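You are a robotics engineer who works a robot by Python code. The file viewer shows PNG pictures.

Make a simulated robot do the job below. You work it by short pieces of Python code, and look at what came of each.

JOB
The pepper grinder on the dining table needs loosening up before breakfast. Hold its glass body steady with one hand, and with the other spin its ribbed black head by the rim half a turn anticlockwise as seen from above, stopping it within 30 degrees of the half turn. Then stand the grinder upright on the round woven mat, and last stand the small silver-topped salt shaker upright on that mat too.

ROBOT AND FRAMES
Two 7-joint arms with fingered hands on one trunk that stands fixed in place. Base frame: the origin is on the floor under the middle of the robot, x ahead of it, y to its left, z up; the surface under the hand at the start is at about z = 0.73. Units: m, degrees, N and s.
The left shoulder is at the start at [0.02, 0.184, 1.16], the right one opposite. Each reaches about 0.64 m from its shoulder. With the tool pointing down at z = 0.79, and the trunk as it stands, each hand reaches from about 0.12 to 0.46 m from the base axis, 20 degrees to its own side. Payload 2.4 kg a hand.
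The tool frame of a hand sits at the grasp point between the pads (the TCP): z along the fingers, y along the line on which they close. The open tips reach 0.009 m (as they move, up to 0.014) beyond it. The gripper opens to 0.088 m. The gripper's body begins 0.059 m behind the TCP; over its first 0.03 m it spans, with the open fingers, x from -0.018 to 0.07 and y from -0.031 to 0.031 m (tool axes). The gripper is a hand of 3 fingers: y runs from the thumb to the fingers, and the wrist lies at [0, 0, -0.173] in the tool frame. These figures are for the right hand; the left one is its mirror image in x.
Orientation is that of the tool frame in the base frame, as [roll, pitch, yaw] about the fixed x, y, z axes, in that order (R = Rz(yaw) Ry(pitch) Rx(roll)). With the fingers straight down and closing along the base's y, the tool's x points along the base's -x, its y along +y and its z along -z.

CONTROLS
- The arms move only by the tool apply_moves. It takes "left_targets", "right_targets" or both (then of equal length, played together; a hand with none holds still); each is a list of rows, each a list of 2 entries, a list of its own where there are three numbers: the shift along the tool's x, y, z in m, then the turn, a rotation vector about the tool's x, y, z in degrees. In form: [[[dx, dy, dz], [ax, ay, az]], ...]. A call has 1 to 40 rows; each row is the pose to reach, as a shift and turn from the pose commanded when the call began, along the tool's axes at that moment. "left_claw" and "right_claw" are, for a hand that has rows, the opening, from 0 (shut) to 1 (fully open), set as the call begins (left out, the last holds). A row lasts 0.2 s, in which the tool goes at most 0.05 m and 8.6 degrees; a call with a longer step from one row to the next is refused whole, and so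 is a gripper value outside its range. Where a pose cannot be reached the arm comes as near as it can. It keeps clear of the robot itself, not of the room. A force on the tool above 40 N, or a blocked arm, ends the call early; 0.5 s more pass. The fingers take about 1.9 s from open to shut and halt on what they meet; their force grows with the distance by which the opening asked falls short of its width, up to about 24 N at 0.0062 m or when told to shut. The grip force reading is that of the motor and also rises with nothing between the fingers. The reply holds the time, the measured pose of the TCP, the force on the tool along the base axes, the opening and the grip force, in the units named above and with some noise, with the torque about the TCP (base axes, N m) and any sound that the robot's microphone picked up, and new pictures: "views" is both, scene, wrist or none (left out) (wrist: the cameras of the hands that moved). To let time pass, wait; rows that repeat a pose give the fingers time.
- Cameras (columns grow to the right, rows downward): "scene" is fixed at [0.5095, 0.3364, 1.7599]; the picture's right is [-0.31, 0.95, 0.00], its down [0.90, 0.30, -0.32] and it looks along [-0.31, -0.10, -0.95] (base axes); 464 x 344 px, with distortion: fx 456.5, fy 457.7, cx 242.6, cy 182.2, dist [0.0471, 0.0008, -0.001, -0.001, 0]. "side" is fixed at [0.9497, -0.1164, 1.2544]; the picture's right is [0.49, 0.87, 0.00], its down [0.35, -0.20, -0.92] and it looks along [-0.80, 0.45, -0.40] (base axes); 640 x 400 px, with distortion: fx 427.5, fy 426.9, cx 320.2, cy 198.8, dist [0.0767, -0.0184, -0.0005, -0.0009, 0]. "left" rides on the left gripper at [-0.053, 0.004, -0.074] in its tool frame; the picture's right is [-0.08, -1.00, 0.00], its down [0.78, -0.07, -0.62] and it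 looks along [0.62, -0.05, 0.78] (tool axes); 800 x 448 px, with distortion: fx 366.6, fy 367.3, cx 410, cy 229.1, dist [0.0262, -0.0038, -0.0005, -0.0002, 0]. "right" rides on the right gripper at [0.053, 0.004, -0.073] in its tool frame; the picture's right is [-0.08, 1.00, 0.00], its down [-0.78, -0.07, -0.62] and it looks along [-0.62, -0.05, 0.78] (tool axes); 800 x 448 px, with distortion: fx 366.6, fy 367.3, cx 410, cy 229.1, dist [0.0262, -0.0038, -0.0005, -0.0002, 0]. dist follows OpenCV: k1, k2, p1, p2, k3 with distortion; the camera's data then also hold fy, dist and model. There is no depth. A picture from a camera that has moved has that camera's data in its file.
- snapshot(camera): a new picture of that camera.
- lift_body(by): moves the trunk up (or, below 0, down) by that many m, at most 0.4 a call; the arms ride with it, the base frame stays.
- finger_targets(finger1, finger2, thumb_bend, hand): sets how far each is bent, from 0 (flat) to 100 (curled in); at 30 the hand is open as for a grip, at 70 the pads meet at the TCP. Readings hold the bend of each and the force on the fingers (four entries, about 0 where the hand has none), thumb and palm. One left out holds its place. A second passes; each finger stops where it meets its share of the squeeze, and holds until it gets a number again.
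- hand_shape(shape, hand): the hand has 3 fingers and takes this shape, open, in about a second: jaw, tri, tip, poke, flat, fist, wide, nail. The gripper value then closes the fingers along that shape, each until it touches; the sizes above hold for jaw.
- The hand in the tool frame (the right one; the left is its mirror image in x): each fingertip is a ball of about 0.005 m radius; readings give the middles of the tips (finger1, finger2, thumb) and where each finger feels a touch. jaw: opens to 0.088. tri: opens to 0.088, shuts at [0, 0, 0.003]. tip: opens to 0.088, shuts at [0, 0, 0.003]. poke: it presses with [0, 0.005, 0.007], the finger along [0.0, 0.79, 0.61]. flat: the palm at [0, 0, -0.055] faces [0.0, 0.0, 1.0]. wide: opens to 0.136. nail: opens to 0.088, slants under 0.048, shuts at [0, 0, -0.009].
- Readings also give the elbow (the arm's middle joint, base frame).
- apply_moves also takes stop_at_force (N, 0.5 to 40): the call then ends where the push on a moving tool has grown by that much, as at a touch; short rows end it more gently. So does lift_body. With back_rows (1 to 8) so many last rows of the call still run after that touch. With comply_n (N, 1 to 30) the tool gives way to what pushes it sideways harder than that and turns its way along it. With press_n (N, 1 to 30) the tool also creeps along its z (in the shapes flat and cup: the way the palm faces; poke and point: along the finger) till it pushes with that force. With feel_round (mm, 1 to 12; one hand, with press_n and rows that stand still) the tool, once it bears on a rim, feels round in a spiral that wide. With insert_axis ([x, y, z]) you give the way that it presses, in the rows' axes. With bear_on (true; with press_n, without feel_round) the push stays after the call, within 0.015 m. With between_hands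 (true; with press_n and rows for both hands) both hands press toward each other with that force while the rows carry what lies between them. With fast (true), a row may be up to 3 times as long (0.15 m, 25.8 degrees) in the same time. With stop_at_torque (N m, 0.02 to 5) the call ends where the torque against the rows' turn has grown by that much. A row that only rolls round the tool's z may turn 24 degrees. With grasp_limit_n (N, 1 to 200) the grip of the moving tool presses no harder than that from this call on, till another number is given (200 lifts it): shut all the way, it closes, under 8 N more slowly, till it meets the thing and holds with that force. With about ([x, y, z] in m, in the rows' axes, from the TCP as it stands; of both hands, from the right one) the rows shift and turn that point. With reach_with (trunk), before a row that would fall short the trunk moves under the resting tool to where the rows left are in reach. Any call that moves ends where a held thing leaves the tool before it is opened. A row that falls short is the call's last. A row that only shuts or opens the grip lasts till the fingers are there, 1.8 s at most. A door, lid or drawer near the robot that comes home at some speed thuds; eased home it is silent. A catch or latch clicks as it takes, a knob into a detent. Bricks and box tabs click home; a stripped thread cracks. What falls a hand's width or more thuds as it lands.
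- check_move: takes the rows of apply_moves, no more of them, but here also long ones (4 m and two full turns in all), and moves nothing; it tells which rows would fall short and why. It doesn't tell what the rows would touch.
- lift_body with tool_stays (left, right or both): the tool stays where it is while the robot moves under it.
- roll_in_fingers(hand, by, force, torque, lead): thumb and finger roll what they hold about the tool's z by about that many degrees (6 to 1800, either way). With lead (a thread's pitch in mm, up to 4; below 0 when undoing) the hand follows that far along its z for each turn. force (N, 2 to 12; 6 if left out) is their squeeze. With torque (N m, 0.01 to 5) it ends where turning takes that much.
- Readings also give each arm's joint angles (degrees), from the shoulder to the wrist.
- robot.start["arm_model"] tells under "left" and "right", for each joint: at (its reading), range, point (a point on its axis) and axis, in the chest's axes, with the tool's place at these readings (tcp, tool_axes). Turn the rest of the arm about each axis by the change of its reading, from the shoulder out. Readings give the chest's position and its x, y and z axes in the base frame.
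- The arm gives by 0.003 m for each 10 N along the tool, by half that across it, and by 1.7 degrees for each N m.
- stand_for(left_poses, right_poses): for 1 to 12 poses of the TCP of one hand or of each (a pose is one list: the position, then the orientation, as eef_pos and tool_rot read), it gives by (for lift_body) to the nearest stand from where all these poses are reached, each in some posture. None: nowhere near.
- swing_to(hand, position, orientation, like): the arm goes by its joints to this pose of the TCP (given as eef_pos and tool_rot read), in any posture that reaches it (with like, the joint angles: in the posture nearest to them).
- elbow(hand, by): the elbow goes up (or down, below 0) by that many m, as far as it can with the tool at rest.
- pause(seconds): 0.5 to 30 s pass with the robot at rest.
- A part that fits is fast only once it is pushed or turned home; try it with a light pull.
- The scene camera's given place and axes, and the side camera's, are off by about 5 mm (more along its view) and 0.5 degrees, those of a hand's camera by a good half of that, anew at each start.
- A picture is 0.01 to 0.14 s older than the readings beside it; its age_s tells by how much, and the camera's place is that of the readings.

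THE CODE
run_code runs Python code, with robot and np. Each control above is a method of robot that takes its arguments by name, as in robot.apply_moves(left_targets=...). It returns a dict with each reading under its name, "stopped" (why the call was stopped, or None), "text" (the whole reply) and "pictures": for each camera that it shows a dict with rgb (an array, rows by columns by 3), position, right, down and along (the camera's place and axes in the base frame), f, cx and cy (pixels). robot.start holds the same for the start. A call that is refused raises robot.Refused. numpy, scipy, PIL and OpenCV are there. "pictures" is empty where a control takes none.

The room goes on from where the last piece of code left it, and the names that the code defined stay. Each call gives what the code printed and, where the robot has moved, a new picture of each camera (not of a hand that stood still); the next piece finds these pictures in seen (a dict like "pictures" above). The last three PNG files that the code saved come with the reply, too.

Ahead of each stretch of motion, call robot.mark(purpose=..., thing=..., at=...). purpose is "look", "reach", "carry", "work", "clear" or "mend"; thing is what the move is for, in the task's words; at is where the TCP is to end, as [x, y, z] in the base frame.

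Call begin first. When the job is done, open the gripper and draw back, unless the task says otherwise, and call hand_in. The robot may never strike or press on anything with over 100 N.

Request:
begin()

```text
The code runs in /workdir/runs/start0.
t: 0.0
left_eef_pos: [0.1089, 0.4513, 1.0923]
left_tool_rot: [179.9, 0.0, 180.0]
left_ft_force: [-0.5, 0.0, -0.1]
left_wrist_torque: [0.0, 0.01, 0.01]
left_gripper_width: 0.088
left_grip_force: 0.0
left_shape: jaw
left_bend: [30.0, 30.0, 30.0]
left_finger forces: [0.1, 0.1, 0.0, 0.0, 0.1, 0.0]
left_fingertips: [[-0.0075, 0.0482, 0.003], [0.009, 0.0494, 0.0036], [0.0004, -0.0506, 0.0027]]
left_joint angles: [138.5, 9.6, -90.8, 112.1, 46.1, -67.3, -22.8]
left_elbow: [0.1739, 0.2491, 1.3343]
right_eef_pos: [0.2728, 0.0373, 1.1678]
right_tool_rot: [180.0, 0.2, -179.9]
right_ft_force: [0.3, -0.8, 0.0]
right_wrist_torque: [-0.01, 0.01, 0.01]
right_gripper_width: 0.0879
right_grip_force: 0.0
right_shape: jaw
right_bend: [30.0, 30.0, 30.0]
right_finger forces: [0.1, 0.1, 0.0, 0.0, 0.1, 0.0]
right_fingertips: [[0.0079, 0.0489, 0.0046], [-0.0077, 0.0489, 0.0044], [-0.0006, -0.0501, 0.0025]]
right_joint angles: [151.3, -4.6, 56.1, 81.4, -21.6, -78.9, -32.2]
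right_elbow: [0.1463, -0.1431, 1.3609]
trunk travel left (down, up): [-0.373, 0.457]
chest position: [0.0007, 0.0006, 1.1597]
chest axes: [[1.0, -0.0002, -0.0002], [0.0002, 1.0, -0.0001], [0.0002, 0.0001, 1.0]]
at 0 s; pictures: scene, right, left, side
```

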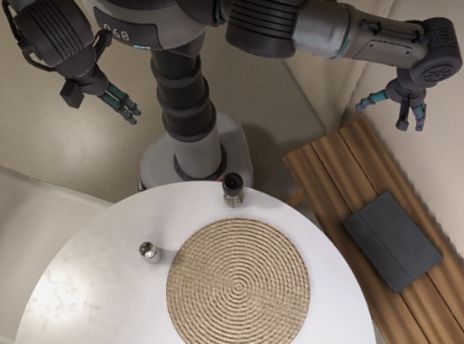

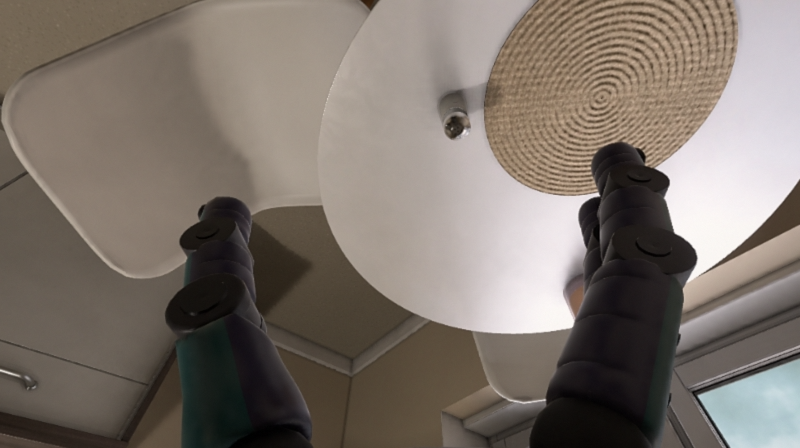

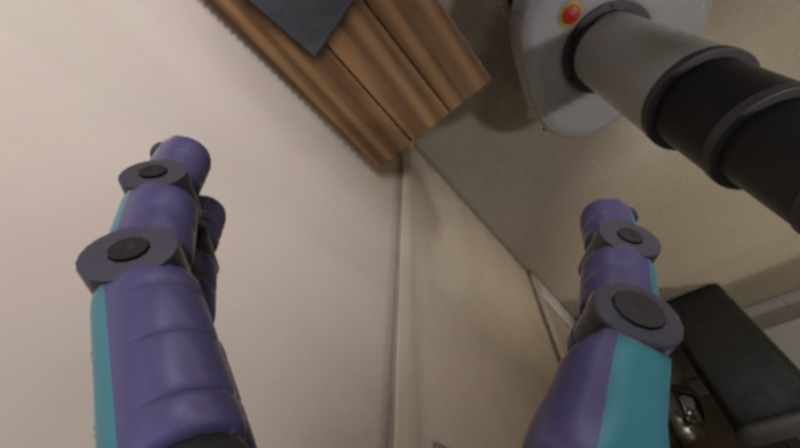

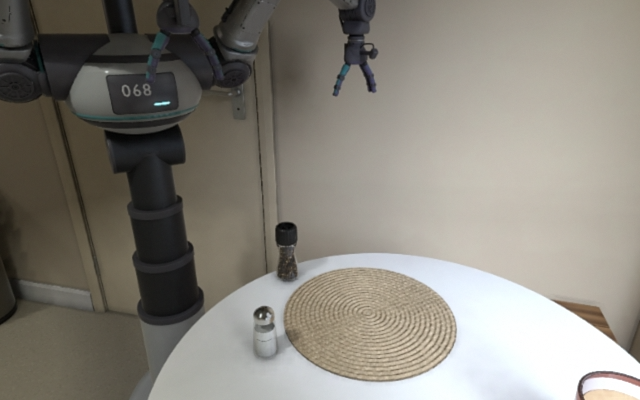

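```python
import numpy as np, cv2, json
from PIL import Image
st=robot.start
print(st.keys())
for k,v in st['pictures'].items():
    print(k,{a:(b if a!='rgb' else b.shape) for a,b in v.items()})
print(json.dumps(st['arm_model'],default=str))
def crop(pic,x0,y0,x1,y1,s,name):
    im=Image.fromarray(pic['rgb'][y0:y1,x0:x1]).resize(((x1-x0)*s,(y1-y0)*s),Image.BICUBIC); im.save(name)
P=st['pictures']
crop(P['side'],240,205,340,375,6,'a.png')
crop(P['scene'],120,155,280,285,6,'b.png')
```

```text
dict_keys(['stopped', 'text', 't', 'left_eef_pos', 'left_tool_rot', 'left_ft_force', 'left_wrist_torque', 'left_gripper_width', 'left_grip_force', 'left_shape', 'left_bend', 'left_finger forces', 'left_fingertips', 'left_joint angles', 'left_elbow', 'right_eef_pos', 'right_tool_rot', 'right_ft_force', 'right_wrist_torque', 'right_gripper_width', 'right_grip_force', 'right_shape', 'right_bend', 'right_finger forces', 'right_fingertips', 'right_joint angles', 'right_elbow', 'trunk travel left (down, up)', 'chest position', 'chest axes', 'pictures', 'arm_model'])
scene {'position': array([0.5095, 0.3364, 1.7599]), 'right': array([-0.3118,  0.9501,  0.    ]), 'down': array([ 0.8995,  0.2952, -0.3222]), 'along': array([-0.3061, -0.1005, -0.9467]), 'f': 456.5, 'cx': 242.6, 'cy': 182.2, 'fy': 457.7, 'dist': array([ 0.0471,  0.0008, -0.001 , -0.001 ,  0.    ]), 'model': 'radial', 'age_s': 0.047, 'rgb': (344, 464, 3)}
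right {'position': array([0.2175, 0.0423, 1.2421]), 'right': array([0.0846, 0.9964, 0.0011]), 'down': array([ 0.7797, -0.0668,  0.6227]), 'along': array([ 0.6205, -0.0519, -0.7825]), 'f': 366.6, 'cx': 410.0, 'cy': 229.1, 'fy': 367.3, 'dist': array([ 0.0262, -0.0038, -0.0005, -0.0002,  0.    ]), 'model': 'radial', 'age_s': 0.018, 'rgb': (448, 800, 3)}
left {'position': array([0.1621, 0.4572, 1.1648]), 'right': array([ 0.0838, -0.9965, -0.    ]), 'down': array([-0.7808, -0.0657,  0.6213]), 'along': array([-0.6192, -0.052 , -0.7836]), 'f': 366.6, 'cx': 410.0, 'cy': 229.1, 'fy': 367.3, 'dist': array([ 0.0262, -0.0038, -0.0005, -0.0002,  0.    ]), 'model': 'radial', 'age_s': 0.036, 'rgb': (448, 800, 3)}
side {'position': array([ 0.9497, -0.1164,  1.2544]), 'right': array([0.4919, 0.8707, 0.    ]), 'down': array([ 0.3453, -0.1951, -0.918 ]), 'along': array([-0.7993,  0.4516, -0.3966]), 'f': 427.5, 'cx': 320.2, 'cy': 198.8, 'fy': 426.9, 'dist': array([ 0.0767, -0.0184, -0.0005, -0.0009,  0.    ]), 'model': 'radial', 'age_s': 0.031, 'rgb': (400, 640, 3)}
{"left": {"at": [138.5, 9.6, -90.76, 112.11, 46.06, -67.31, -22.81], "range": [[-66.0, 170.0], [-23.0, 147.0], [-147.0, 147.0], [2.0, 144.0], [-164.0, 164.0], [-115.0, 115.0], [-172.0, 172.0]], "point": [[0.0198, 0.123, 0.0003], [0.0198, 0.1842, 0.0003], [0.0666, 0.1961, 0.0533], [0.1729, 0.2499, 0.1739], [0.1623, 0.3237, 0.1634], [0.1086, 0.4515, 0.1056], [0.1086, 0.4515, 0.0506]], "axis": [[0.0, -1.0, -0.0001], [-0.7491, -0.0001, 0.6625], [-0.6532, -0.1667, -0.7386], [-0.7475, -0.0132, 0.6641], [0.3575, -0.8506, 0.3855], [0.9218, 0.3876, 0.0005], [-0.0003, -0.0005, 1.0]], "slides": [false, false, false, false, false, false, false], "tcp": [0.1087, 0.4515, -0.0675], "tool_axes": [[-1.0, 0.0001, -0.0003], [0.0001, 1.0, 0.0005],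 [0.0003, 0.0005, -1.0]]}, "right": {"at": [151.33, -4.58, 56.15, 81.42, -21.57, -78.89, -32.22], "range": [[-66.0, 170.0], [-23.0, 147.0], [-147.0, 147.0], [2.0, 144.0], [-164.0, 164.0], [-115.0, 115.0], [-172.0, 172.0]], "point": [[0.0198, -0.1233, 0.0002], [0.0198, -0.1845, 0.0002], [0.0541, -0.1788, 0.063], [0.1461, -0.1437, 0.2009], [0.1937, -0.0862, 0.2113], [0.2722, 0.0385, 0.1827], [0.2724, 0.0385, 0.1277]], "axis": [[0.0, -1.0, -0.0001], [0.8775, 0.0001, -0.4796], [0.4781, 0.0797, 0.8747], [-0.7501, 0.5552, 0.3593], [0.5233, 0.8305, -0.1911], [0.8462, -0.5328, 0.0017], [0.0023, 0.0005, -1.0]], "slides": [false, false, false, false, false, false, false], "tcp": [0.2726, 0.0386, 0.0096], "tool_axes": [[-1.0, -0.0005, -0.0023], [-0.0005, 1.0, 0.0005], [0.0023, 0.0005, -1.0]]}}
at 0 s; pictures: a.png, b.png
```

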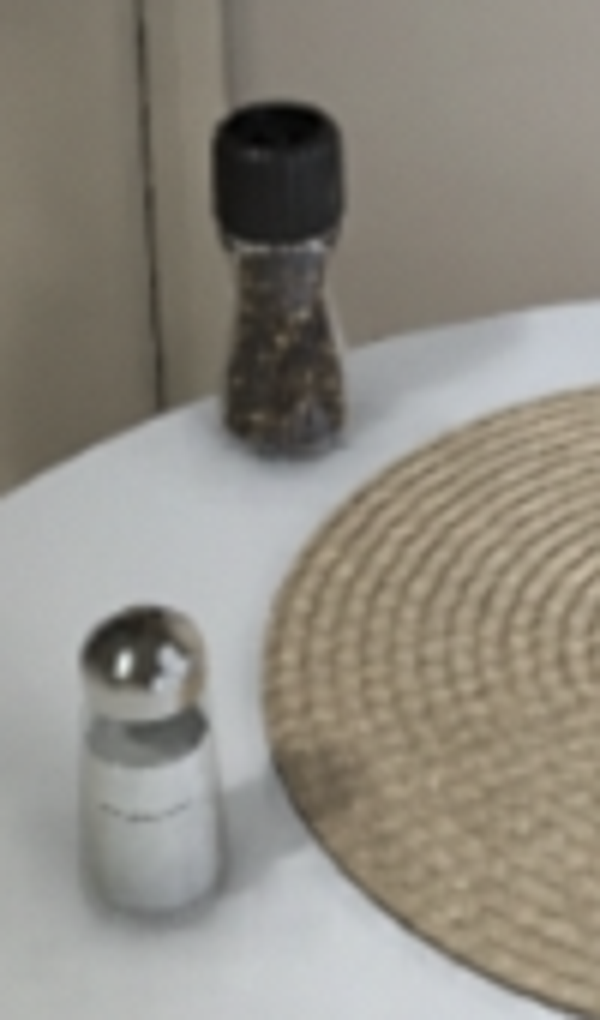

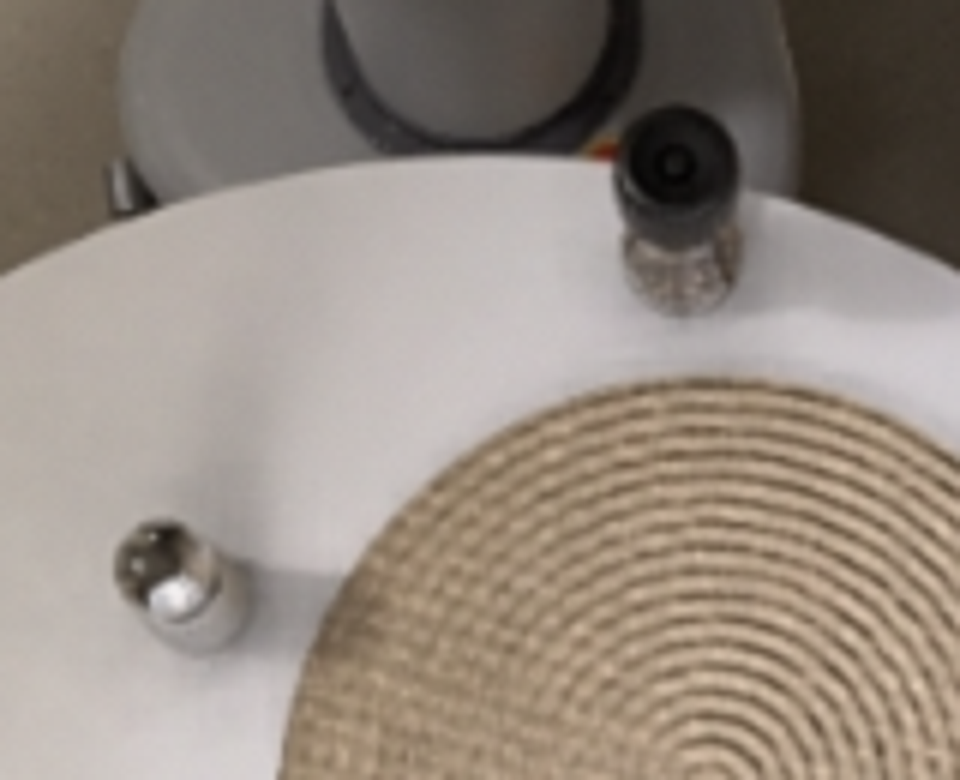

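```python
from scipy.spatial.transform import Rotation as Rot
from scipy.optimize import least_squares
np.set_printoptions(precision=4,suppress=True)
def K(p): return np.array([[p['f'],0,p['cx']],[0,p.get('fy',p['f']),p['cy']],[0,0,1.]])
def Rc(p): return np.array([p['right'],p['down'],p['along']],float)
def ray(p,u,v):
    n=cv2.undistortPoints(np.array([[[u,v]]],float),K(p),np.array(p['dist'],float))[0,0]
    d=Rc(p).T@np.array([n[0],n[1],1.]); return np.array(p['position'],float),d/np.linalg.norm(d)
def proj(p,X):
    X=np.atleast_2d(X); c=(X-np.array(p['position']))@Rc(p).T
    return cv2.projectPoints(c.reshape(-1,1,3),np.zeros(3),np.zeros(3),K(p),np.array(p['dist'],float))[0].reshape(-1,2)
def onz(p,u,v,z):
    o,d=ray(p,u,v); return o+d*(z-o[2])/d[2]
def tri(*obs):
    A=np.zeros((3,3));b=np.zeros(3);L=[]
    for p,u,v in obs:
        o,d=ray(p,u,v);M=np.eye(3)-np.outer(d,d);A+=M;b+=M@o;L.append((o,M))
    X=np.linalg.solve(A,b); return X,[round(float(np.linalg.norm(M@(X-o))),4) for o,M in L]
sa=lambda X,Y:(P['side'],240+(X+.5)/6-.5,205+(Y+.5)/6-.5)
sb=lambda X,Y:(P['scene'],120+(X+.5)/6-.5,155+(Y+.5)/6-.5)
print('grinder top',tri(sa(277,125),sb(677,155)))
print('salt ball centre',tri(sa(145,665),sb(165,572)))
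print('mat centre',tri((P['side'],371.5,314),(P['scene'],238.5,286.5)))
print('mat centre',tri((P['side'],371.5,314),(P['scene'],238.5,286.5),(P['right'],603,97)))
print('salt', tri(sa(145,665),sb(165,572),(P['right'],456,125)))
for z in (.72,.73,.74,.75):
    print(z,'gr base',onz(*sa(287,428),z),onz(*sb(684,262),z),'salt base',onz(*sa(153,872),z),onz(*sb(198,604),z))
crop(P['right'],420,60,640,200,5,'a.png')
crop(P['side'],270,250,470,395,5,'b.png')
crop(P['scene'],150,205,330,344,5,'c.png')
```

```text
grinder top (array([0.2162, 0.2165, 0.8464]), [0.0014, 0.0014])
salt ball centre (array([0.4033, 0.0873, 0.795 ]), [0.0018, 0.0018])
mat centre (array([0.4117, 0.2967, 0.7235]), [0.0037, 0.0037])
mat centre (array([0.4142, 0.2954, 0.7265]), [0.0034, 0.0048, 0.0023])
salt (array([0.4058, 0.0863, 0.7978]), [0.0017, 0.0034, 0.0025])
0.72 gr base [0.213  0.2163 0.72  ] [0.2182 0.2182 0.72  ] salt base [0.3984 0.0861 0.72  ] [0.4036 0.0861 0.72  ]
0.73 gr base [0.2268 0.2101 0.73  ] [0.221  0.2193 0.73  ] salt base [0.4088 0.0823 0.73  ] [0.4046 0.0885 0.73  ]
0.74 gr base [0.2406 0.2039 0.74  ] [0.2238 0.2205 0.74  ] salt base [0.4191 0.0785 0.74  ] [0.4056 0.0909 0.74  ]
0.75 gr base [0.2544 0.1977 0.75  ] [0.2266 0.2216 0.75  ] salt base [0.4294 0.0747 0.75  ] [0.4066 0.0933 0.75  ]
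at 0 s; pictures: a.png, b.png, c.png
```

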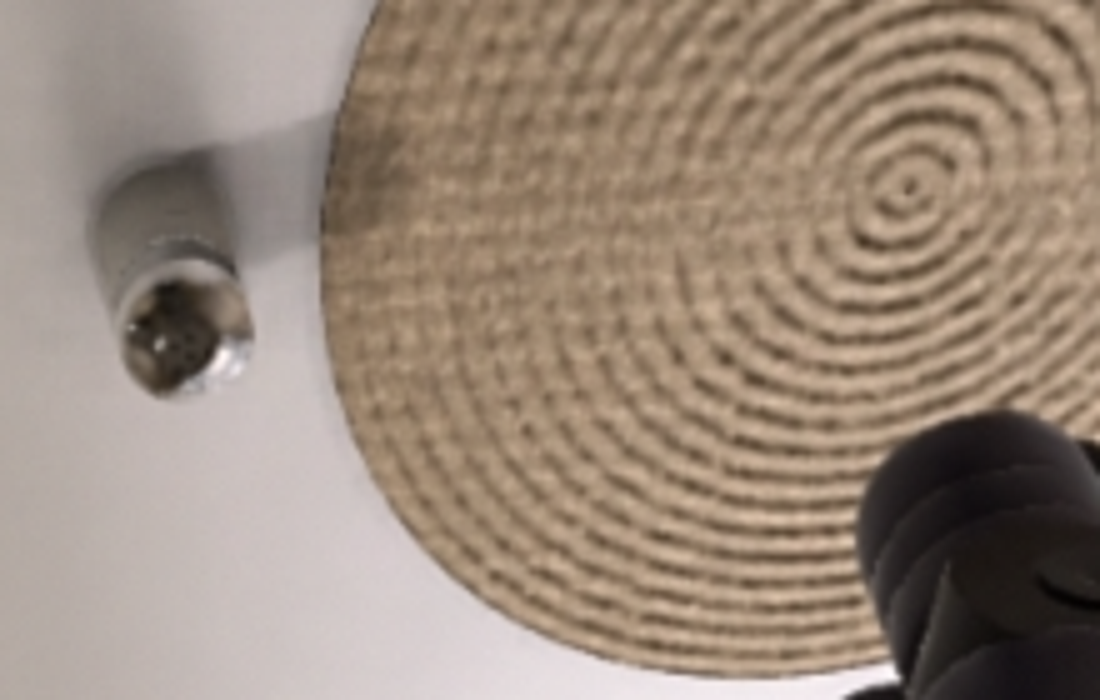

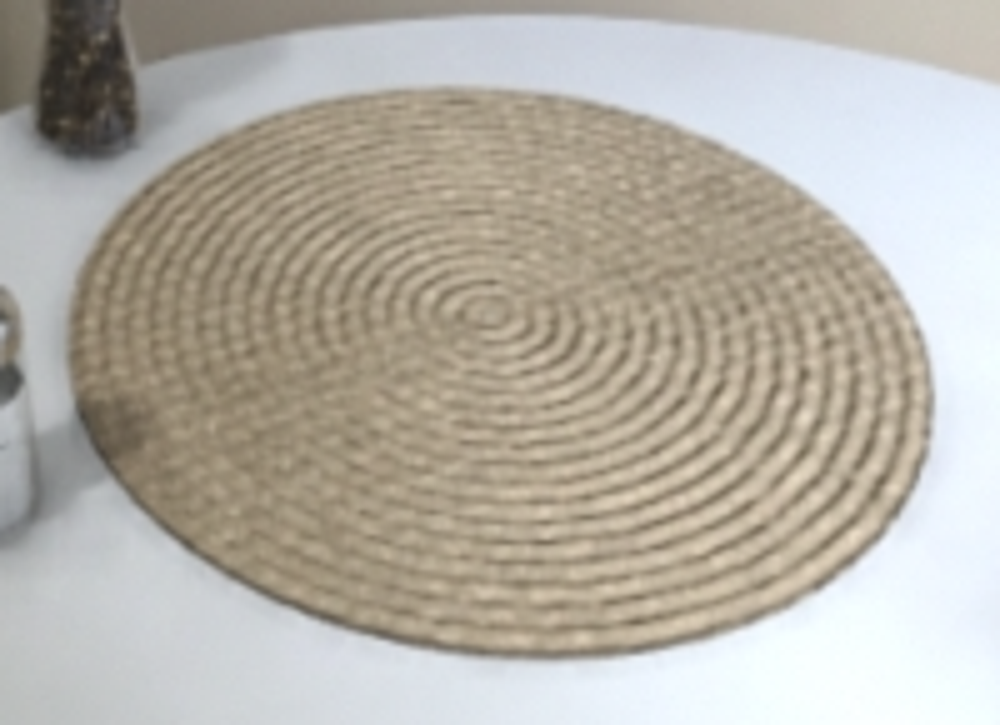

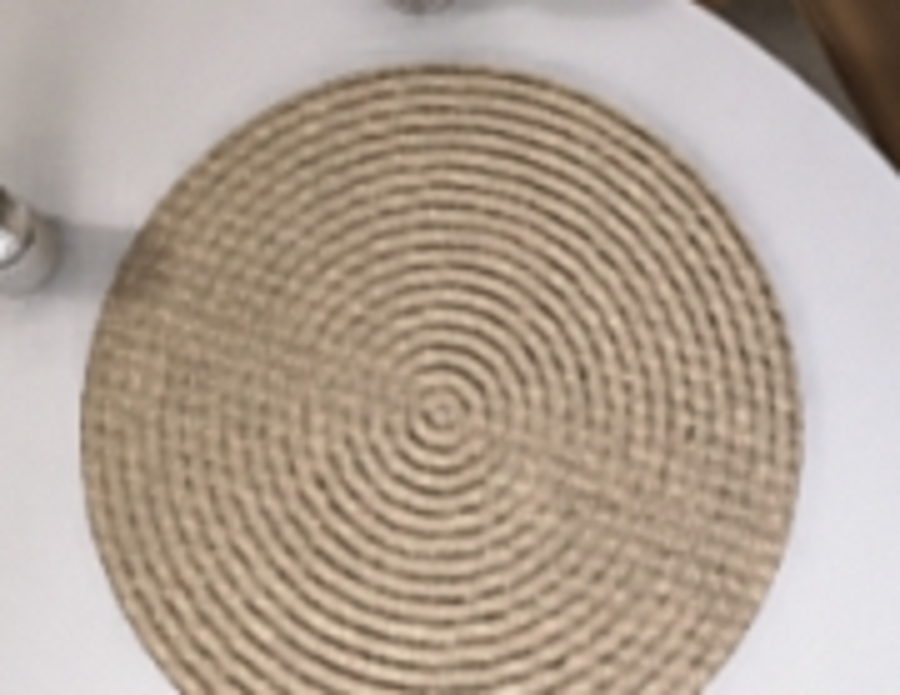

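```python
print('mat',tri((P['side'],367.2,311.8),(P['scene'],237.8,287.0),(P['right'],601.6,97)))
print('mat',tri((P['side'],367.2,311.8),(P['scene'],237.8,287.0)))
print('mat',tri((P['side'],367.2,311.8),(P['right'],601.6,97)))
print('mat',tri((P['scene'],237.8,287.0),(P['right'],601.6,97)))
for u,v in [(166.2,291),(310,290),(238,217.5)]: print(onz(P['scene'],u,v,.73))
for u,v in [(284,318),(456.5,330),(380,381),(360,267.3)]: print(onz(P['side'],u,v,.73))
# grinder profile
def prof(p,Xl,Xr,Y,xy,conv):
    o,d1=ray(*conv(Xl,Y)); o,d2=ray(*conv(Xr,Y)); d=(d1+d2); d/=np.linalg.norm(d)
    t=((np.array(xy)-o[:2])@d[:2])/(d[:2]@d[:2]); X=o+t*d
    return X, 2*t*np.tan(np.arccos(d1@d2)/2)
for a in [(220,335,125),(212,345,160),(213,345,210),(222,338,240),(234,328,280),(230,340,335),(222,349,390),(224,348,425)]:
    print(a,prof(P['side'],*a,(.217,.217),sa))
for a in [(80,210,665),(82,218,750),(78,228,820),(80,228,870)]:
    print(a,prof(P['side'],*a,(.405,.087),sa))
# table edge
for u,v in [(200,181),(150,189),(110,205),(60,250),(255,190),(300,213),(340,255),(375,335),(17,335)]: print(onz(P['scene'],u,v,.728))
imgs=[robot.snapshot(camera='side') for i in range(8)]
print(imgs[0].keys())
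```

```text
mat (array([0.4127, 0.2913, 0.7308]), [0.0011, 0.0022, 0.0019])
mat (array([0.4107, 0.2925, 0.7283]), [0.0007, 0.0007])
mat (array([0.4139, 0.2896, 0.7321]), [0.0004, 0.0004])
mat (array([0.4129, 0.2918, 0.7314]), [0.002, 0.002])
[0.4682 0.1462 0.73  ]
[0.3678 0.446  0.73  ]
[0.2619 0.2439 0.73  ]
[0.3501 0.1446 0.73  ]
[0.5306 0.4013 0.73  ]
[0.5574 0.2115 0.73  ]
[0.276  0.3672 0.73  ]
(220, 335, 125) (array([0.2162, 0.2153, 0.8471]), np.float64(0.04002376329594593))
(212, 345, 160) (array([0.2162, 0.2152, 0.8333]), np.float64(0.046566157838929235))
(213, 345, 210) (array([0.216 , 0.2148, 0.8134]), np.float64(0.04661043082630887))
(222, 338, 240) (array([0.216 , 0.2148, 0.8012]), np.float64(0.04117329439490777))
(234, 328, 280) (array([0.2159, 0.2147, 0.7848]), np.float64(0.03359496228522351))
(230, 340, 335) (array([0.2163, 0.2154, 0.7619]), np.float64(0.03969582581778093))
(222, 349, 390) (array([0.2161, 0.2149, 0.7386]), np.float64(0.04626343786201599))
(224, 348, 425) (array([0.216 , 0.2147, 0.7235]), np.float64(0.04544317313287865))
(80, 210, 665) (array([0.4043, 0.0852, 0.7971]), np.float64(0.03527555416079105))
(82, 218, 750) (array([0.4043, 0.0852, 0.7681]), np.float64(0.03747376975990633))
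(78, 228, 820) (array([0.4042, 0.0849, 0.7437]), np.float64(0.04185165570077893))
(80, 228, 870) (array([0.4041, 0.0845, 0.726 ]), np.float64(0.04165885659571471))
[0.2047 0.1293 0.728 ]
[0.2605 0.0237 0.728 ]
[ 0.3259 -0.05    0.728 ]
[ 0.4573 -0.1137  0.728 ]
[0.1852 0.2609 0.728 ]
[0.206  0.3777 0.728 ]
[0.2719 0.4901 0.728 ]
[0.4137 0.6018 0.728 ]
[ 0.6478 -0.1194  0.728 ]
dict_keys(['stopped', 'text', 'taken', 'pictures'])
at 0 s; pictures: none, as the robot has not moved
```

```python
def avg(cam,n=10):
    L=[robot.snapshot(camera=cam)['pictures'][cam] for i in range(n)]
    p=dict(L[-1]); p['rgb']=np.mean([l['rgb'] for l in L],0).round().astype(np.uint8); return p
S0=avg('side',12); C0=avg('scene',12)
def cropg(pic,x0,y0,x1,y1,s,name,g=0.6):
    a=(255*(pic['rgb'][y0:y1,x0:x1]/255.)**g).astype(np.uint8)
    Image.fromarray(a).resize(((x1-x0)*s,(y1-y0)*s),Image.LANCZOS).save(name)
cropg(S0,262,215,312,290,12,'a.png')
cropg(C0,210,165,260,215,14,'b.png')
Image.fromarray(S0['rgb']).resize((1280,800),Image.LANCZOS).save('c.png')
```

```text
at 0 s; pictures: a.png, b.png, c.png
```

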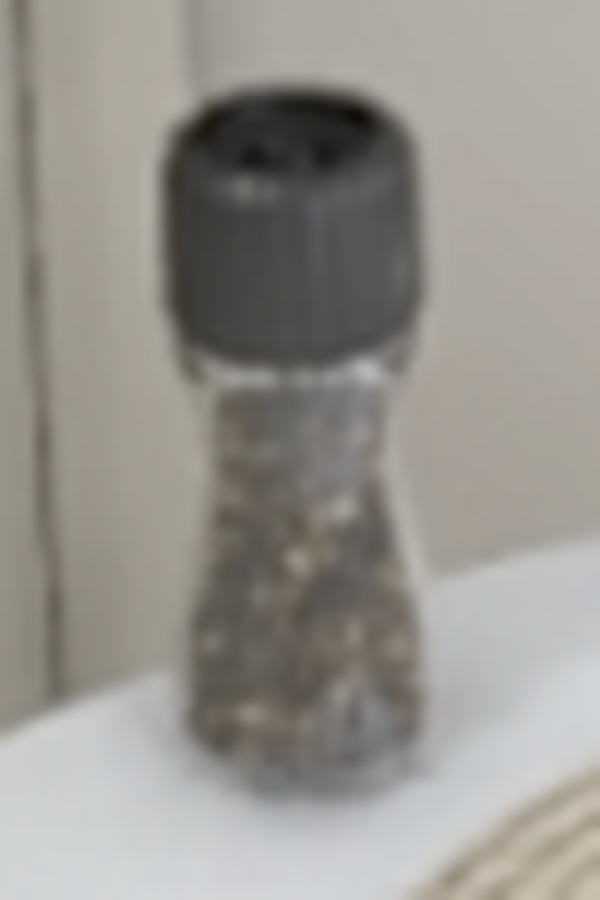

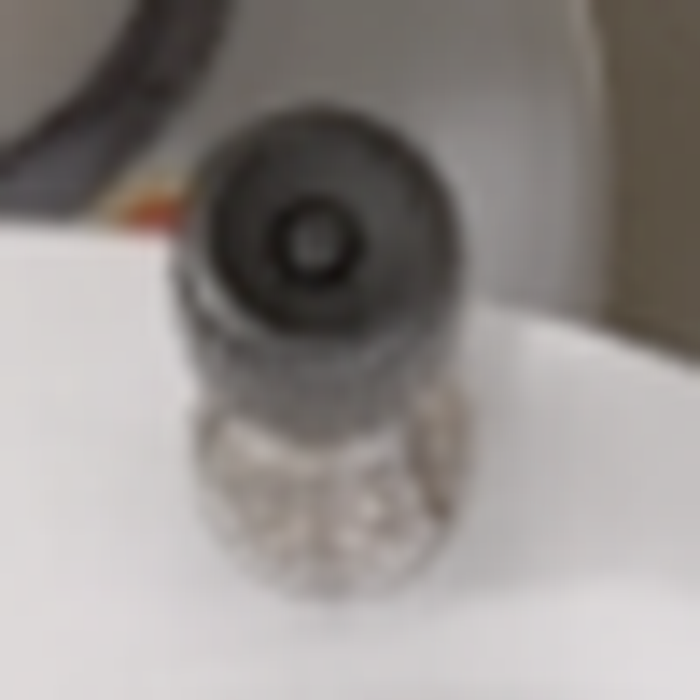

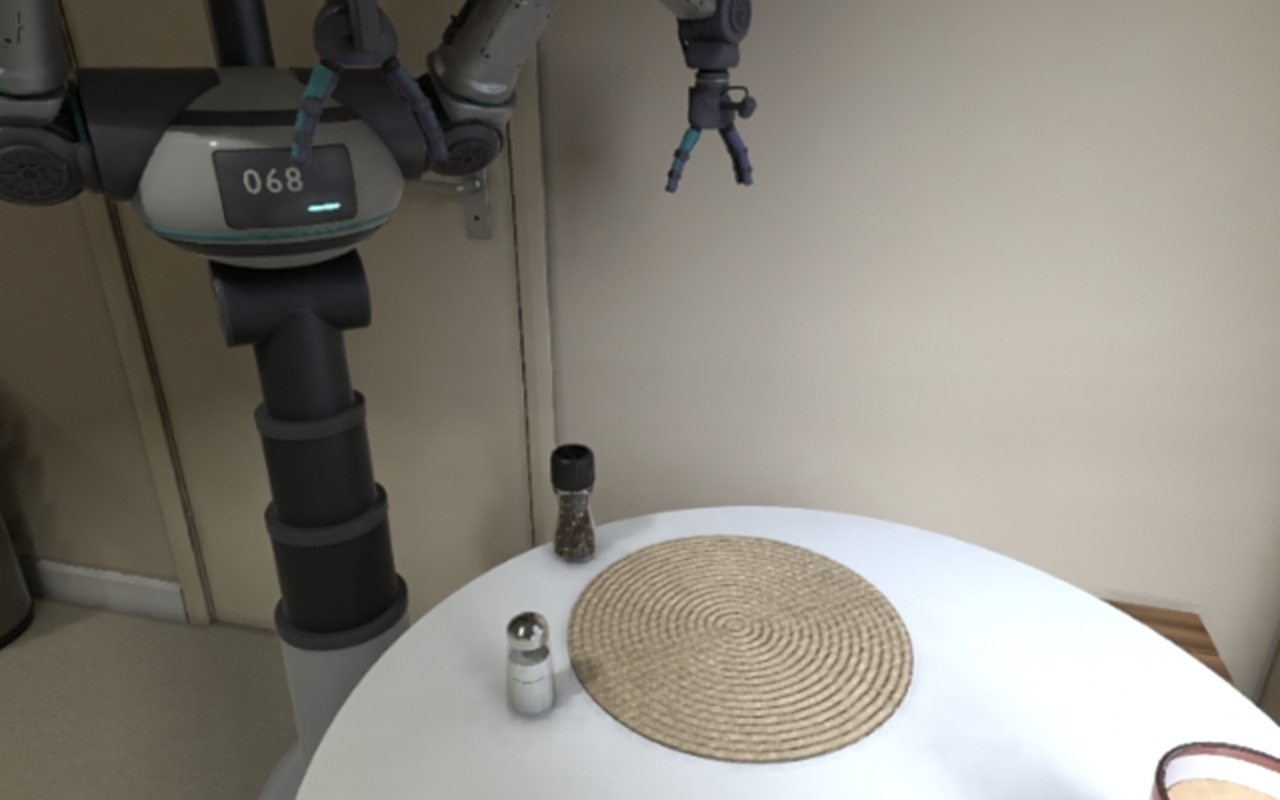

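```python
b1=tri((P['scene'],363,121),(P['left'],380,167)); b2=tri((P['scene'],283,157),(P['left'],491,80)); print(b1,b2)
print('bench back edge',onz(P['scene'],463,262,b1[0][2]))
print('corner',onz(P['left'],413,143,0.0), onz(P['left'],530,272,0.0))
AM=st['arm_model']
def fk(h,q,chest):
    m=AM[h]; T=np.eye(4); pts=[]
    for i in range(7):
        a=np.array(m['axis'][i]);a=a/np.linalg.norm(a);p=np.array(m['point'][i])
        pts.append(T[:3,:3]@p+T[:3,3]+chest)
        R=Rot.from_rotvec(a*np.radians(q[i]-m['at'][i])).as_matrix()
        M=np.eye(4);M[:3,:3]=R;M[:3,3]=p-R@p;T=T@M
    return T[:3,:3]@np.array(m['tcp'])+T[:3,3]+chest, T[:3,:3]@np.array(m['tool_axes']).T, pts
def ik(h,p,R,q0,chest,w=1e-4):
    rg=np.array(AM[h]['range'])
    def f(q):
        a,b,_=fk(h,q,chest); return np.r_[a-p,0.2*Rot.from_matrix(b@R.T).as_rotvec(),w*np.radians(q-q0)*10]
    r=least_squares(f,np.clip(q0,rg[:,0]+1,rg[:,1]-1),bounds=(rg[:,0],rg[:,1]))
    return r.x,np.linalg.norm(r.fun[:6]),fk(h,r.x,chest)[2]
def Rside(az,tilt,camup=True,hand='right'):
    a,t=np.radians([az,tilt]); z=np.array([np.cos(a)*np.cos(t),np.sin(a)*np.cos(t),-np.sin(t)])
    up=np.array([np.cos(a)*np.sin(t),np.sin(a)*np.sin(t),np.cos(t)])
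    x=up*(1 if camup else -1)*(1 if hand=='right' else -1); return np.c_[x,np.cross(z,x),z]
def Rdown(yaw): return Rot.from_euler('xyz',[180,0,yaw],degrees=True).as_matrix()
def eul(R): return Rot.from_matrix(R).as_euler('xyz',degrees=True)
def Rof(e): return Rot.from_euler('xyz',e,degrees=True).as_matrix()
def pose(p,R): return [float(v) for v in np.r_[p,eul(R)]]
G=np.array([.217,.216])
for az,tilt,cu in [(60,5,1),(75,5,1),(90,5,1),(60,25,0),(75,25,0),(90,25,0)]:
    r=robot.stand_for(right_poses=[pose([*G,.778],Rside(az,tilt,cu))],left_poses=[pose([*G,.828],Rdown(y)) for y in (90,180,270)])
    print(az,tilt,cu,r['text'])
```

```text
(array([-0.1892,  0.4866,  0.5248]), [0.0041, 0.0041]) (array([-0.0341,  0.289 ,  0.447 ]), [0.0023, 0.0023])
bench back edge [0.1402 0.8348 0.5248]
corner [-0.3843  0.4011  0.    ] [-0.9562 -0.1733  0.    ]
60 5 1 by: -0.2
75 5 1 by: -0.2
90 5 1 by: -0.2
60 25 0 by: -0.1
75 25 0 by: -0.1
90 25 0 by: -0.2
at 0 s; pictures: scene, side
```

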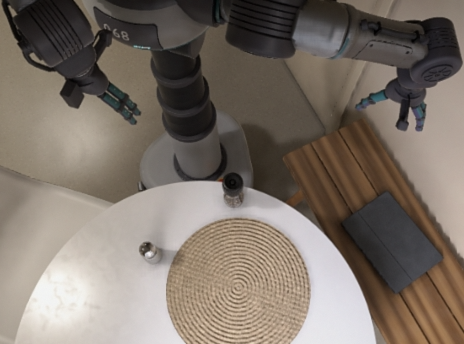

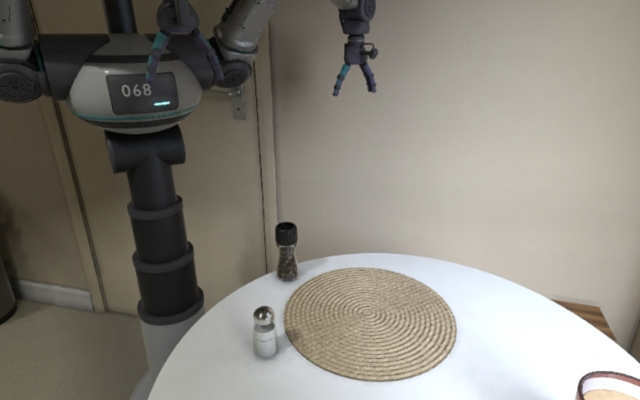

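```python
from scipy.spatial.transform import Slerp
cmd={h:(np.array(st[h+'_eef_pos']),Rof(st[h+'_tool_rot'])) for h in('left','right')}
def rel(base,p,R):
    p0,R0=base; return [[float(v) for v in R0.T@(np.array(p)-p0)],[float(v) for v in np.degrees(Rot.from_matrix(R0.T@R).as_rotvec())]]
chest0=np.array(st['chest position'])
for dz in (.10,.15,.20):
  for az,tilt,cu in [(60,5,1),(75,5,1),(90,5,1),(60,25,0),(75,25,0),(90,25,0)]:
    R=Rside(az,tilt,cu); p=np.r_[G,.778+dz]
    rows=[rel(cmd['right'],p-0.07*R[:,2],R),rel(cmd['right'],p,R)]
    r=robot.check_move(right_targets=rows)
    print(dz,az,tilt,cu,r['text'][:400])
print(r.keys())
```

```text
0.1 60 5 1 every row is in reach
right fingertips at the last pose, as now bent (base frame): [[0.262, 0.197, 0.887], [0.261, 0.196, 0.871], [0.175, 0.245, 0.879]]
0.1 75 5 1 every row is in reach
right fingertips at the last pose, as now bent (base frame): [[0.265, 0.209, 0.887], [0.265, 0.208, 0.871], [0.169, 0.233, 0.879]]
0.1 90 5 1 every row is in reach
right fingertips at the last pose, as now bent (base frame): [[0.266, 0.222, 0.887], [0.266, 0.221, 0.871], [0.167, 0.221, 0.879]]
0.1 60 25 0 right hand would fall short: row 1, 2 (row 1: the arm would meet the robot's body; short by 0.139 m and 39.0 degrees; another posture of the arm reaches the last pose; with reach_with the robot looks for a place from which the rows are in reach)
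right fingertips at the last pose, as now bent (base frame): [[0.175, 0.242, 0.871], [0.178, 0.248, 0.885], [0.262, 0.195, 0.878]]
0.1 75 25 0 every row is in reach
right fingertips at the last pose, as now bent (base frame): [[0.17, 0.231, 0.871], [0.171, 0.237, 0.885], [0.266, 0.207, 0.878]]
0.1 90 25 0 every row is in reach
right fingertips at the last pose, as now bent (base frame): [[0.168, 0.218, 0.871], [0.168, 0.225, 0.885], [0.267, 0.22, 0.878]]
0.15 60 5 1 every row is in reach
right fingertips at the last pose, as now bent (base frame): [[0.262, 0.197, 0.937], [0.261, 0.196, 0.921], [0.175, 0.245, 0.929]]
0.15 75 5 1 every row is in reach
right fingertips at the last pose, as now bent (base frame): [[0.266, 0.209, 0.937], [0.265, 0.208, 0.921], [0.17, 0.233, 0.929]]
0.15 90 5 1 every row is in reach
right fingertips at the last pose, as now bent (base frame): [[0.266, 0.222, 0.937], [0.266, 0.221, 0.921], [0.167, 0.221, 0.929]]
0.15 60 25 0 right hand would fall short: row 1, 2 (row 1: the arm would meet the robot's body; short by 0.108 m and 35.0 degrees; another posture of the arm reaches the last pose; with reach_with the robot looks for a place from which the rows are in reach)
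right fingertips at the last pose, as now bent (base frame): [[0.175, 0.242, 0.921], [0.178, 0.248, 0.935], [0.262, 0.195, 0.928]]
0.15 75 25 0 right hand would fall short: row 1, 2 (row 1: the arm would meet the robot's body; short by 0.075 m and 28.0 degrees; another posture of the arm reaches the last pose; with reach_with the robot looks for a place from which the rows are in reach)
right fingertips at the last pose, as now bent (base frame): [[0.17, 0.231, 0.921], [0.172, 0.237, 0.935], [0.266, 0.207, 0.928]]
0.15 90 25 0 every row is in reach
right fingertips at the last pose, as now bent (base frame): [[0.168, 0.218, 0.921], [0.168, 0.225, 0.935], [0.267, 0.22, 0.928]]
0.2 60 5 1 every row is in reach
right fingertips at the last pose, as now bent (base frame): [[0.262, 0.197, 0.987], [0.261, 0.196, 0.971], [0.175, 0.245, 0.979]]
0.2 75 5 1 every row is in reach
right fingertips at the last pose, as now bent (base frame): [[0.266, 0.209, 0.987], [0.265, 0.208, 0.971], [0.169, 0.233, 0.979]]
0.2 90 5 1 every row is in reach
right fingertips at the last pose, as now bent (base frame): [[0.266, 0.222, 0.987], [0.266, 0.221, 0.971], [0.167, 0.221, 0.979]]
0.2 60 25 0 right hand would fall short: row 1, 2 (row 1: the arm would meet the robot's body; short by 0.079 m and 31.0 degrees; another posture of the arm reaches the last pose; with reach_with the robot looks for a place from which the rows are in reach)
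right fingertips at the last pose, as now bent (base frame): [[0.175, 0.242, 0.971], [0.178, 0.248, 0.985], [0.262, 0.195, 0.978]]
0.2 75 25 0 right hand would fall short: row 1, 2 (row 1: the arm would meet the robot's body; short by 0.048 m and 22.0 degrees; another posture of the arm reaches the last pose; with reach_with the robot looks for a place from which the rows are in reach)
right fingertips at the last pose, as now bent (base frame): [[0.17, 0.231, 0.971], [0.172, 0.237, 0.985], [0.266, 0.207, 0.978]]
0.2 90 25 0 every row is in reach
right fingertips at the last pose, as now bent (base frame): [[0.168, 0.218, 0.971], [0.168, 0.225, 0.985], [0.267, 0.22, 0.978]]
dict_keys(['stopped', 'text', 'every row is in reach', 'right fingertips at the last pose, as now bent (base frame)', 'pictures'])
at 0 s; pictures: scene, side
```

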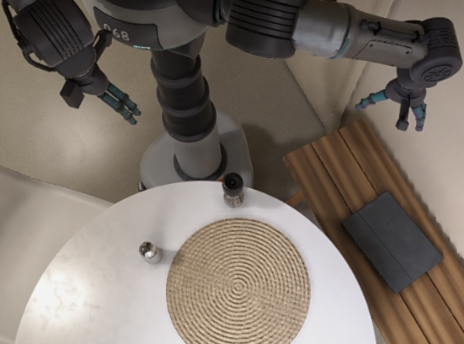

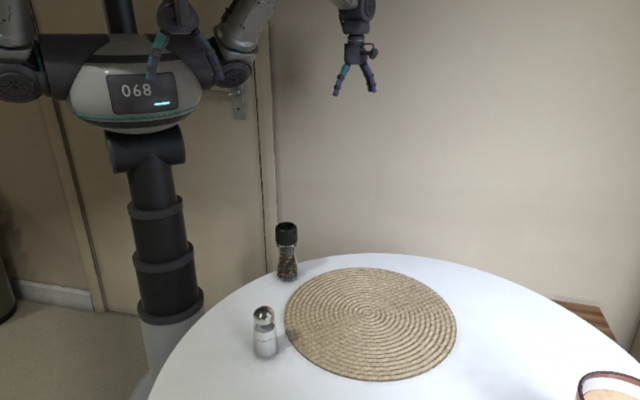

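```python
def lin(p0,R0,p1,R1,n):
    s=Slerp([0,1],Rot.from_matrix([R0,R1]))
    return [(np.array(p0)+(np.array(p1)-p0)*t,s(t).as_matrix()) for t in np.linspace(0,1,n+1)[1:]]
def sim(h,path,q,chest,show=4):
    for i,(p,R) in enumerate(path):
        q,e,pts=ik(h,p,R,q,chest)
        if i%show==show-1 or i==len(path)-1: print(i,p,q.round(0),'err %.4f'%e,'elbow',pts[3],'wrist',pts[5])
    return q
dz=.15; D=np.array([0,0,dz]); ch=chest0-D
R=Rside(78,6); p=np.r_[G,.778]
path=lin(cmd['right'][0]-D,cmd['right'][1],p-.08*R[:,2],R,20)+lin(p-.08*R[:,2],R,p,R,4)
qr=sim('right',path,np.array(st['right_joint angles']),ch)
print()
for y0 in (180,):
    path=lin(cmd['left'][0]-D,cmd['left'][1],np.r_[G,.90],Rdown(y0),12)+lin(np.r_[G,.90],Rdown(y0),np.r_[G,.828],Rdown(y0),4)
    ql=sim('left',path,np.array(st['left_joint angles']),ch)
for y0 in (60,90,120,150):
    rows=[rel(cmd['left'],np.r_[G,.90+dz],Rdown(y0)),rel(cmd['left'],np.r_[G,.828+dz],Rdown(y0))]+[rel(cmd['left'],np.r_[G,.828+dz],Rdown(y0+k)) for k in range(20,201,20)]
    print(y0,robot.check_move(left_targets=rows)['text'])
```

```text
3 [0.2583 0.0575 0.9715] [145.   2.  54.  94. -12. -60. -21.] err 0.0000 elbow [ 0.1706 -0.1697  1.1974] wrist [0.2864 0.0097 1.1355]
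7 [0.2439 0.0777 0.9252] [135.   8.  53. 108.  -5. -35. -16.] err 0.0000 elbow [ 0.201  -0.197   1.1685] wrist [ 0.2829 -0.019   1.0634]
11 [0.2294 0.0978 0.8789] [115.  15.  56. 118.  -1.  -9. -18.] err 0.0000 elbow [ 0.2402 -0.2266  1.0983] wrist [ 0.2599 -0.0398  0.9794]
15 [0.2149 0.118  0.8326] [ 81.  22.  67. 122.  -9.  13. -21.] err 0.0000 elbow [ 0.2468 -0.2526  0.9653] wrist [ 0.2188 -0.0451  0.8904]
19 [0.2005 0.1382 0.7864] [ 38.  23.  87. 114. -33.  16. -20.] err 0.0000 elbow [ 0.1615 -0.2514  0.8269] wrist [ 0.1646 -0.0302  0.8045]
23 [0.217 0.216 0.778] [ 39.   4.  88.  93. -32.  14. -19.] err 0.0000 elbow [ 0.17   -0.173   0.8217] wrist [0.1812 0.0476 0.7961]

3 [0.1449 0.3729 0.9282] [135. -10. -84. 130.  52. -66. -19.] err 0.0000 elbow [0.1922 0.1694 1.1779] wrist [0.1449 0.3728 1.1013]
7 [0.181  0.2944 0.9141] [153. -23. -56. 139.  46. -53.   7.] err 0.0000 elbow [0.139  0.1112 1.206 ] wrist [0.1809 0.2944 1.0872]
11 [0.217 0.216 0.9  ] [166. -23. -22. 140.  41. -43.  40.] err 0.0000 elbow [0.0984 0.1003 1.2214] wrist [0.217  0.2161 1.0731]
15 [0.217 0.216 0.828] [151.  -9. -14. 142.  52. -18.  31.] err 0.0000 elbow [0.1565 0.1554 1.2063] wrist [0.217  0.2161 1.0011]
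60 every row is in reach
left fingertips at the last pose, as now bent (base frame): [[0.17, 0.233, 0.975], [0.167, 0.217, 0.975], [0.266, 0.208, 0.975]]
90 every row is in reach
left fingertips at the last pose, as now bent (base frame): [[0.168, 0.207, 0.975], [0.174, 0.192, 0.975], [0.264, 0.233, 0.975]]
120 every row is in reach
left fingertips at the last pose, as now bent (base frame): [[0.179, 0.184, 0.975], [0.192, 0.174, 0.975], [0.249, 0.255, 0.975]]
150 left hand would fall short: row 12 (row 12: joint 2, 4, 7 at its end (1 is at the shoulder); short by 0.002 m and 8.0 degrees; another posture of the arm reaches the last pose; with reach_with the robot looks for a place from which the rows are in reach)
left fingertips at the last pose, as now bent (base frame): [[0.201, 0.169, 0.975], [0.216, 0.167, 0.975], [0.226, 0.265, 0.975]]
at 0 s; pictures: scene, side
```

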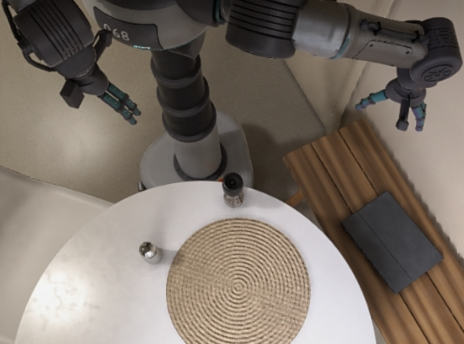

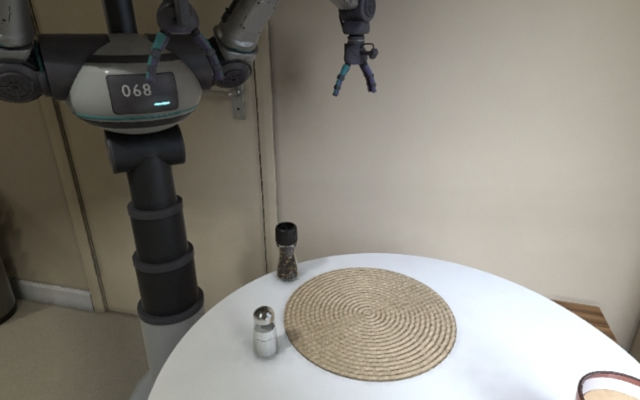

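```python
def overlay(pic,pts,x0,y0,x1,y1,s,name,g=.6):
    a=(255*(pic['rgb'][y0:y1,x0:x1]/255.)**g).astype(np.uint8)
    a=np.array(Image.fromarray(a).resize(((x1-x0)*s,(y1-y0)*s),Image.LANCZOS))
    if len(pts):
      for u,v in proj(pic,np.array(pts)):
        if abs(u)<5000 and abs(v)<5000: cv2.circle(a,(int((u-x0+.5)*s),int((v-y0+.5)*s)),2,(255,0,0),-1)
    Image.fromarray(a).save(name)
def T(h,v,c=None):
    p,R=(c or cmd)[h]; return p+R@np.array(v)
pl=[T('left',v) for v in st['left_fingertips']]+[T('left',v) for v in ([-.053,.004,-.074],[-.07,0,-.074],[-.07,0,-.059],[0,0,-.059],[0,0,-.173],[0,0,0])]
pr=[T('right',v) for v in st['right_fingertips']]+[T('right',v) for v in ([.053,.004,-.074],[.07,0,-.074],[0,0,-.059],[0,0,0])]
overlay(S0,pl,320,0,400,105,9,'a.png')
overlay(C0,pr,20,30,160,135,7,'b.png')
overlay(S0,pr,130,0,240,100,8,'c.png')
for dz in (.10,.12):
  for tilt,zr in ((0,.775),(5,.772),(10,.772)):
    R=Rside(78,tilt); p=np.r_[G,zr+dz]; y0=80
    L=[rel(cmd['left'],np.r_[G,.90+dz],Rdown(y0))]*2+[rel(cmd['left'],np.r_[G,.828+dz],Rdown(y0+k)) for k in range(0,201,20)]
    Rr=[rel(cmd['right'],p-.08*R[:,2],R)]+[rel(cmd['right'],p,R)]*12
    print(dz,tilt,robot.check_move(left_targets=L,right_targets=Rr)['text'][:420])
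```

```text
0.1 0 every row is in reach
left fingertips at the last pose, as now bent (base frame): [[0.167, 0.216, 0.925], [0.17, 0.2, 0.925], [0.266, 0.225, 0.925]]
right fingertips at the last pose, as now bent (base frame): [[0.266, 0.211, 0.885], [0.266, 0.211, 0.869], [0.169, 0.231, 0.877]]
0.1 5 every row is in reach
left fingertips at the last pose, as now bent (base frame): [[0.167, 0.216, 0.925], [0.17, 0.2, 0.925], [0.266, 0.225, 0.925]]
right fingertips at the last pose, as now bent (base frame): [[0.266, 0.212, 0.881], [0.266, 0.211, 0.865], [0.169, 0.231, 0.874]]
0.1 10 every row is in reach
left fingertips at the last pose, as now bent (base frame): [[0.167, 0.216, 0.925], [0.17, 0.2, 0.925], [0.266, 0.225, 0.925]]
right fingertips at the last pose, as now bent (base frame): [[0.266, 0.213, 0.881], [0.265, 0.21, 0.865], [0.169, 0.231, 0.873]]
0.12 0 every row is in reach
left fingertips at the last pose, as now bent (base frame): [[0.167, 0.216, 0.945], [0.17, 0.2, 0.945], [0.266, 0.225, 0.945]]
right fingertips at the last pose, as now bent (base frame): [[0.266, 0.211, 0.905], [0.266, 0.211, 0.889], [0.169, 0.231, 0.897]]
0.12 5 every row is in reach
left fingertips at the last pose, as now bent (base frame): [[0.167, 0.216, 0.945], [0.17, 0.2, 0.945], [0.266, 0.225, 0.945]]
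right fingertips at the last pose, as now bent (base frame): [[0.266, 0.212, 0.901], [0.265, 0.211, 0.885], [0.169, 0.231, 0.894]]
0.12 10 every row is in reach
left fingertips at the last pose, as now bent (base frame): [[0.167, 0.216, 0.945], [0.17, 0.2, 0.945], [0.266, 0.225, 0.945]]
right fingertips at the last pose, as now bent (base frame): [[0.266, 0.213, 0.901], [0.265, 0.21, 0.885], [0.169, 0.231, 0.893]]
at 0 s; pictures: scene, side, a.png, b.png, c.png
```

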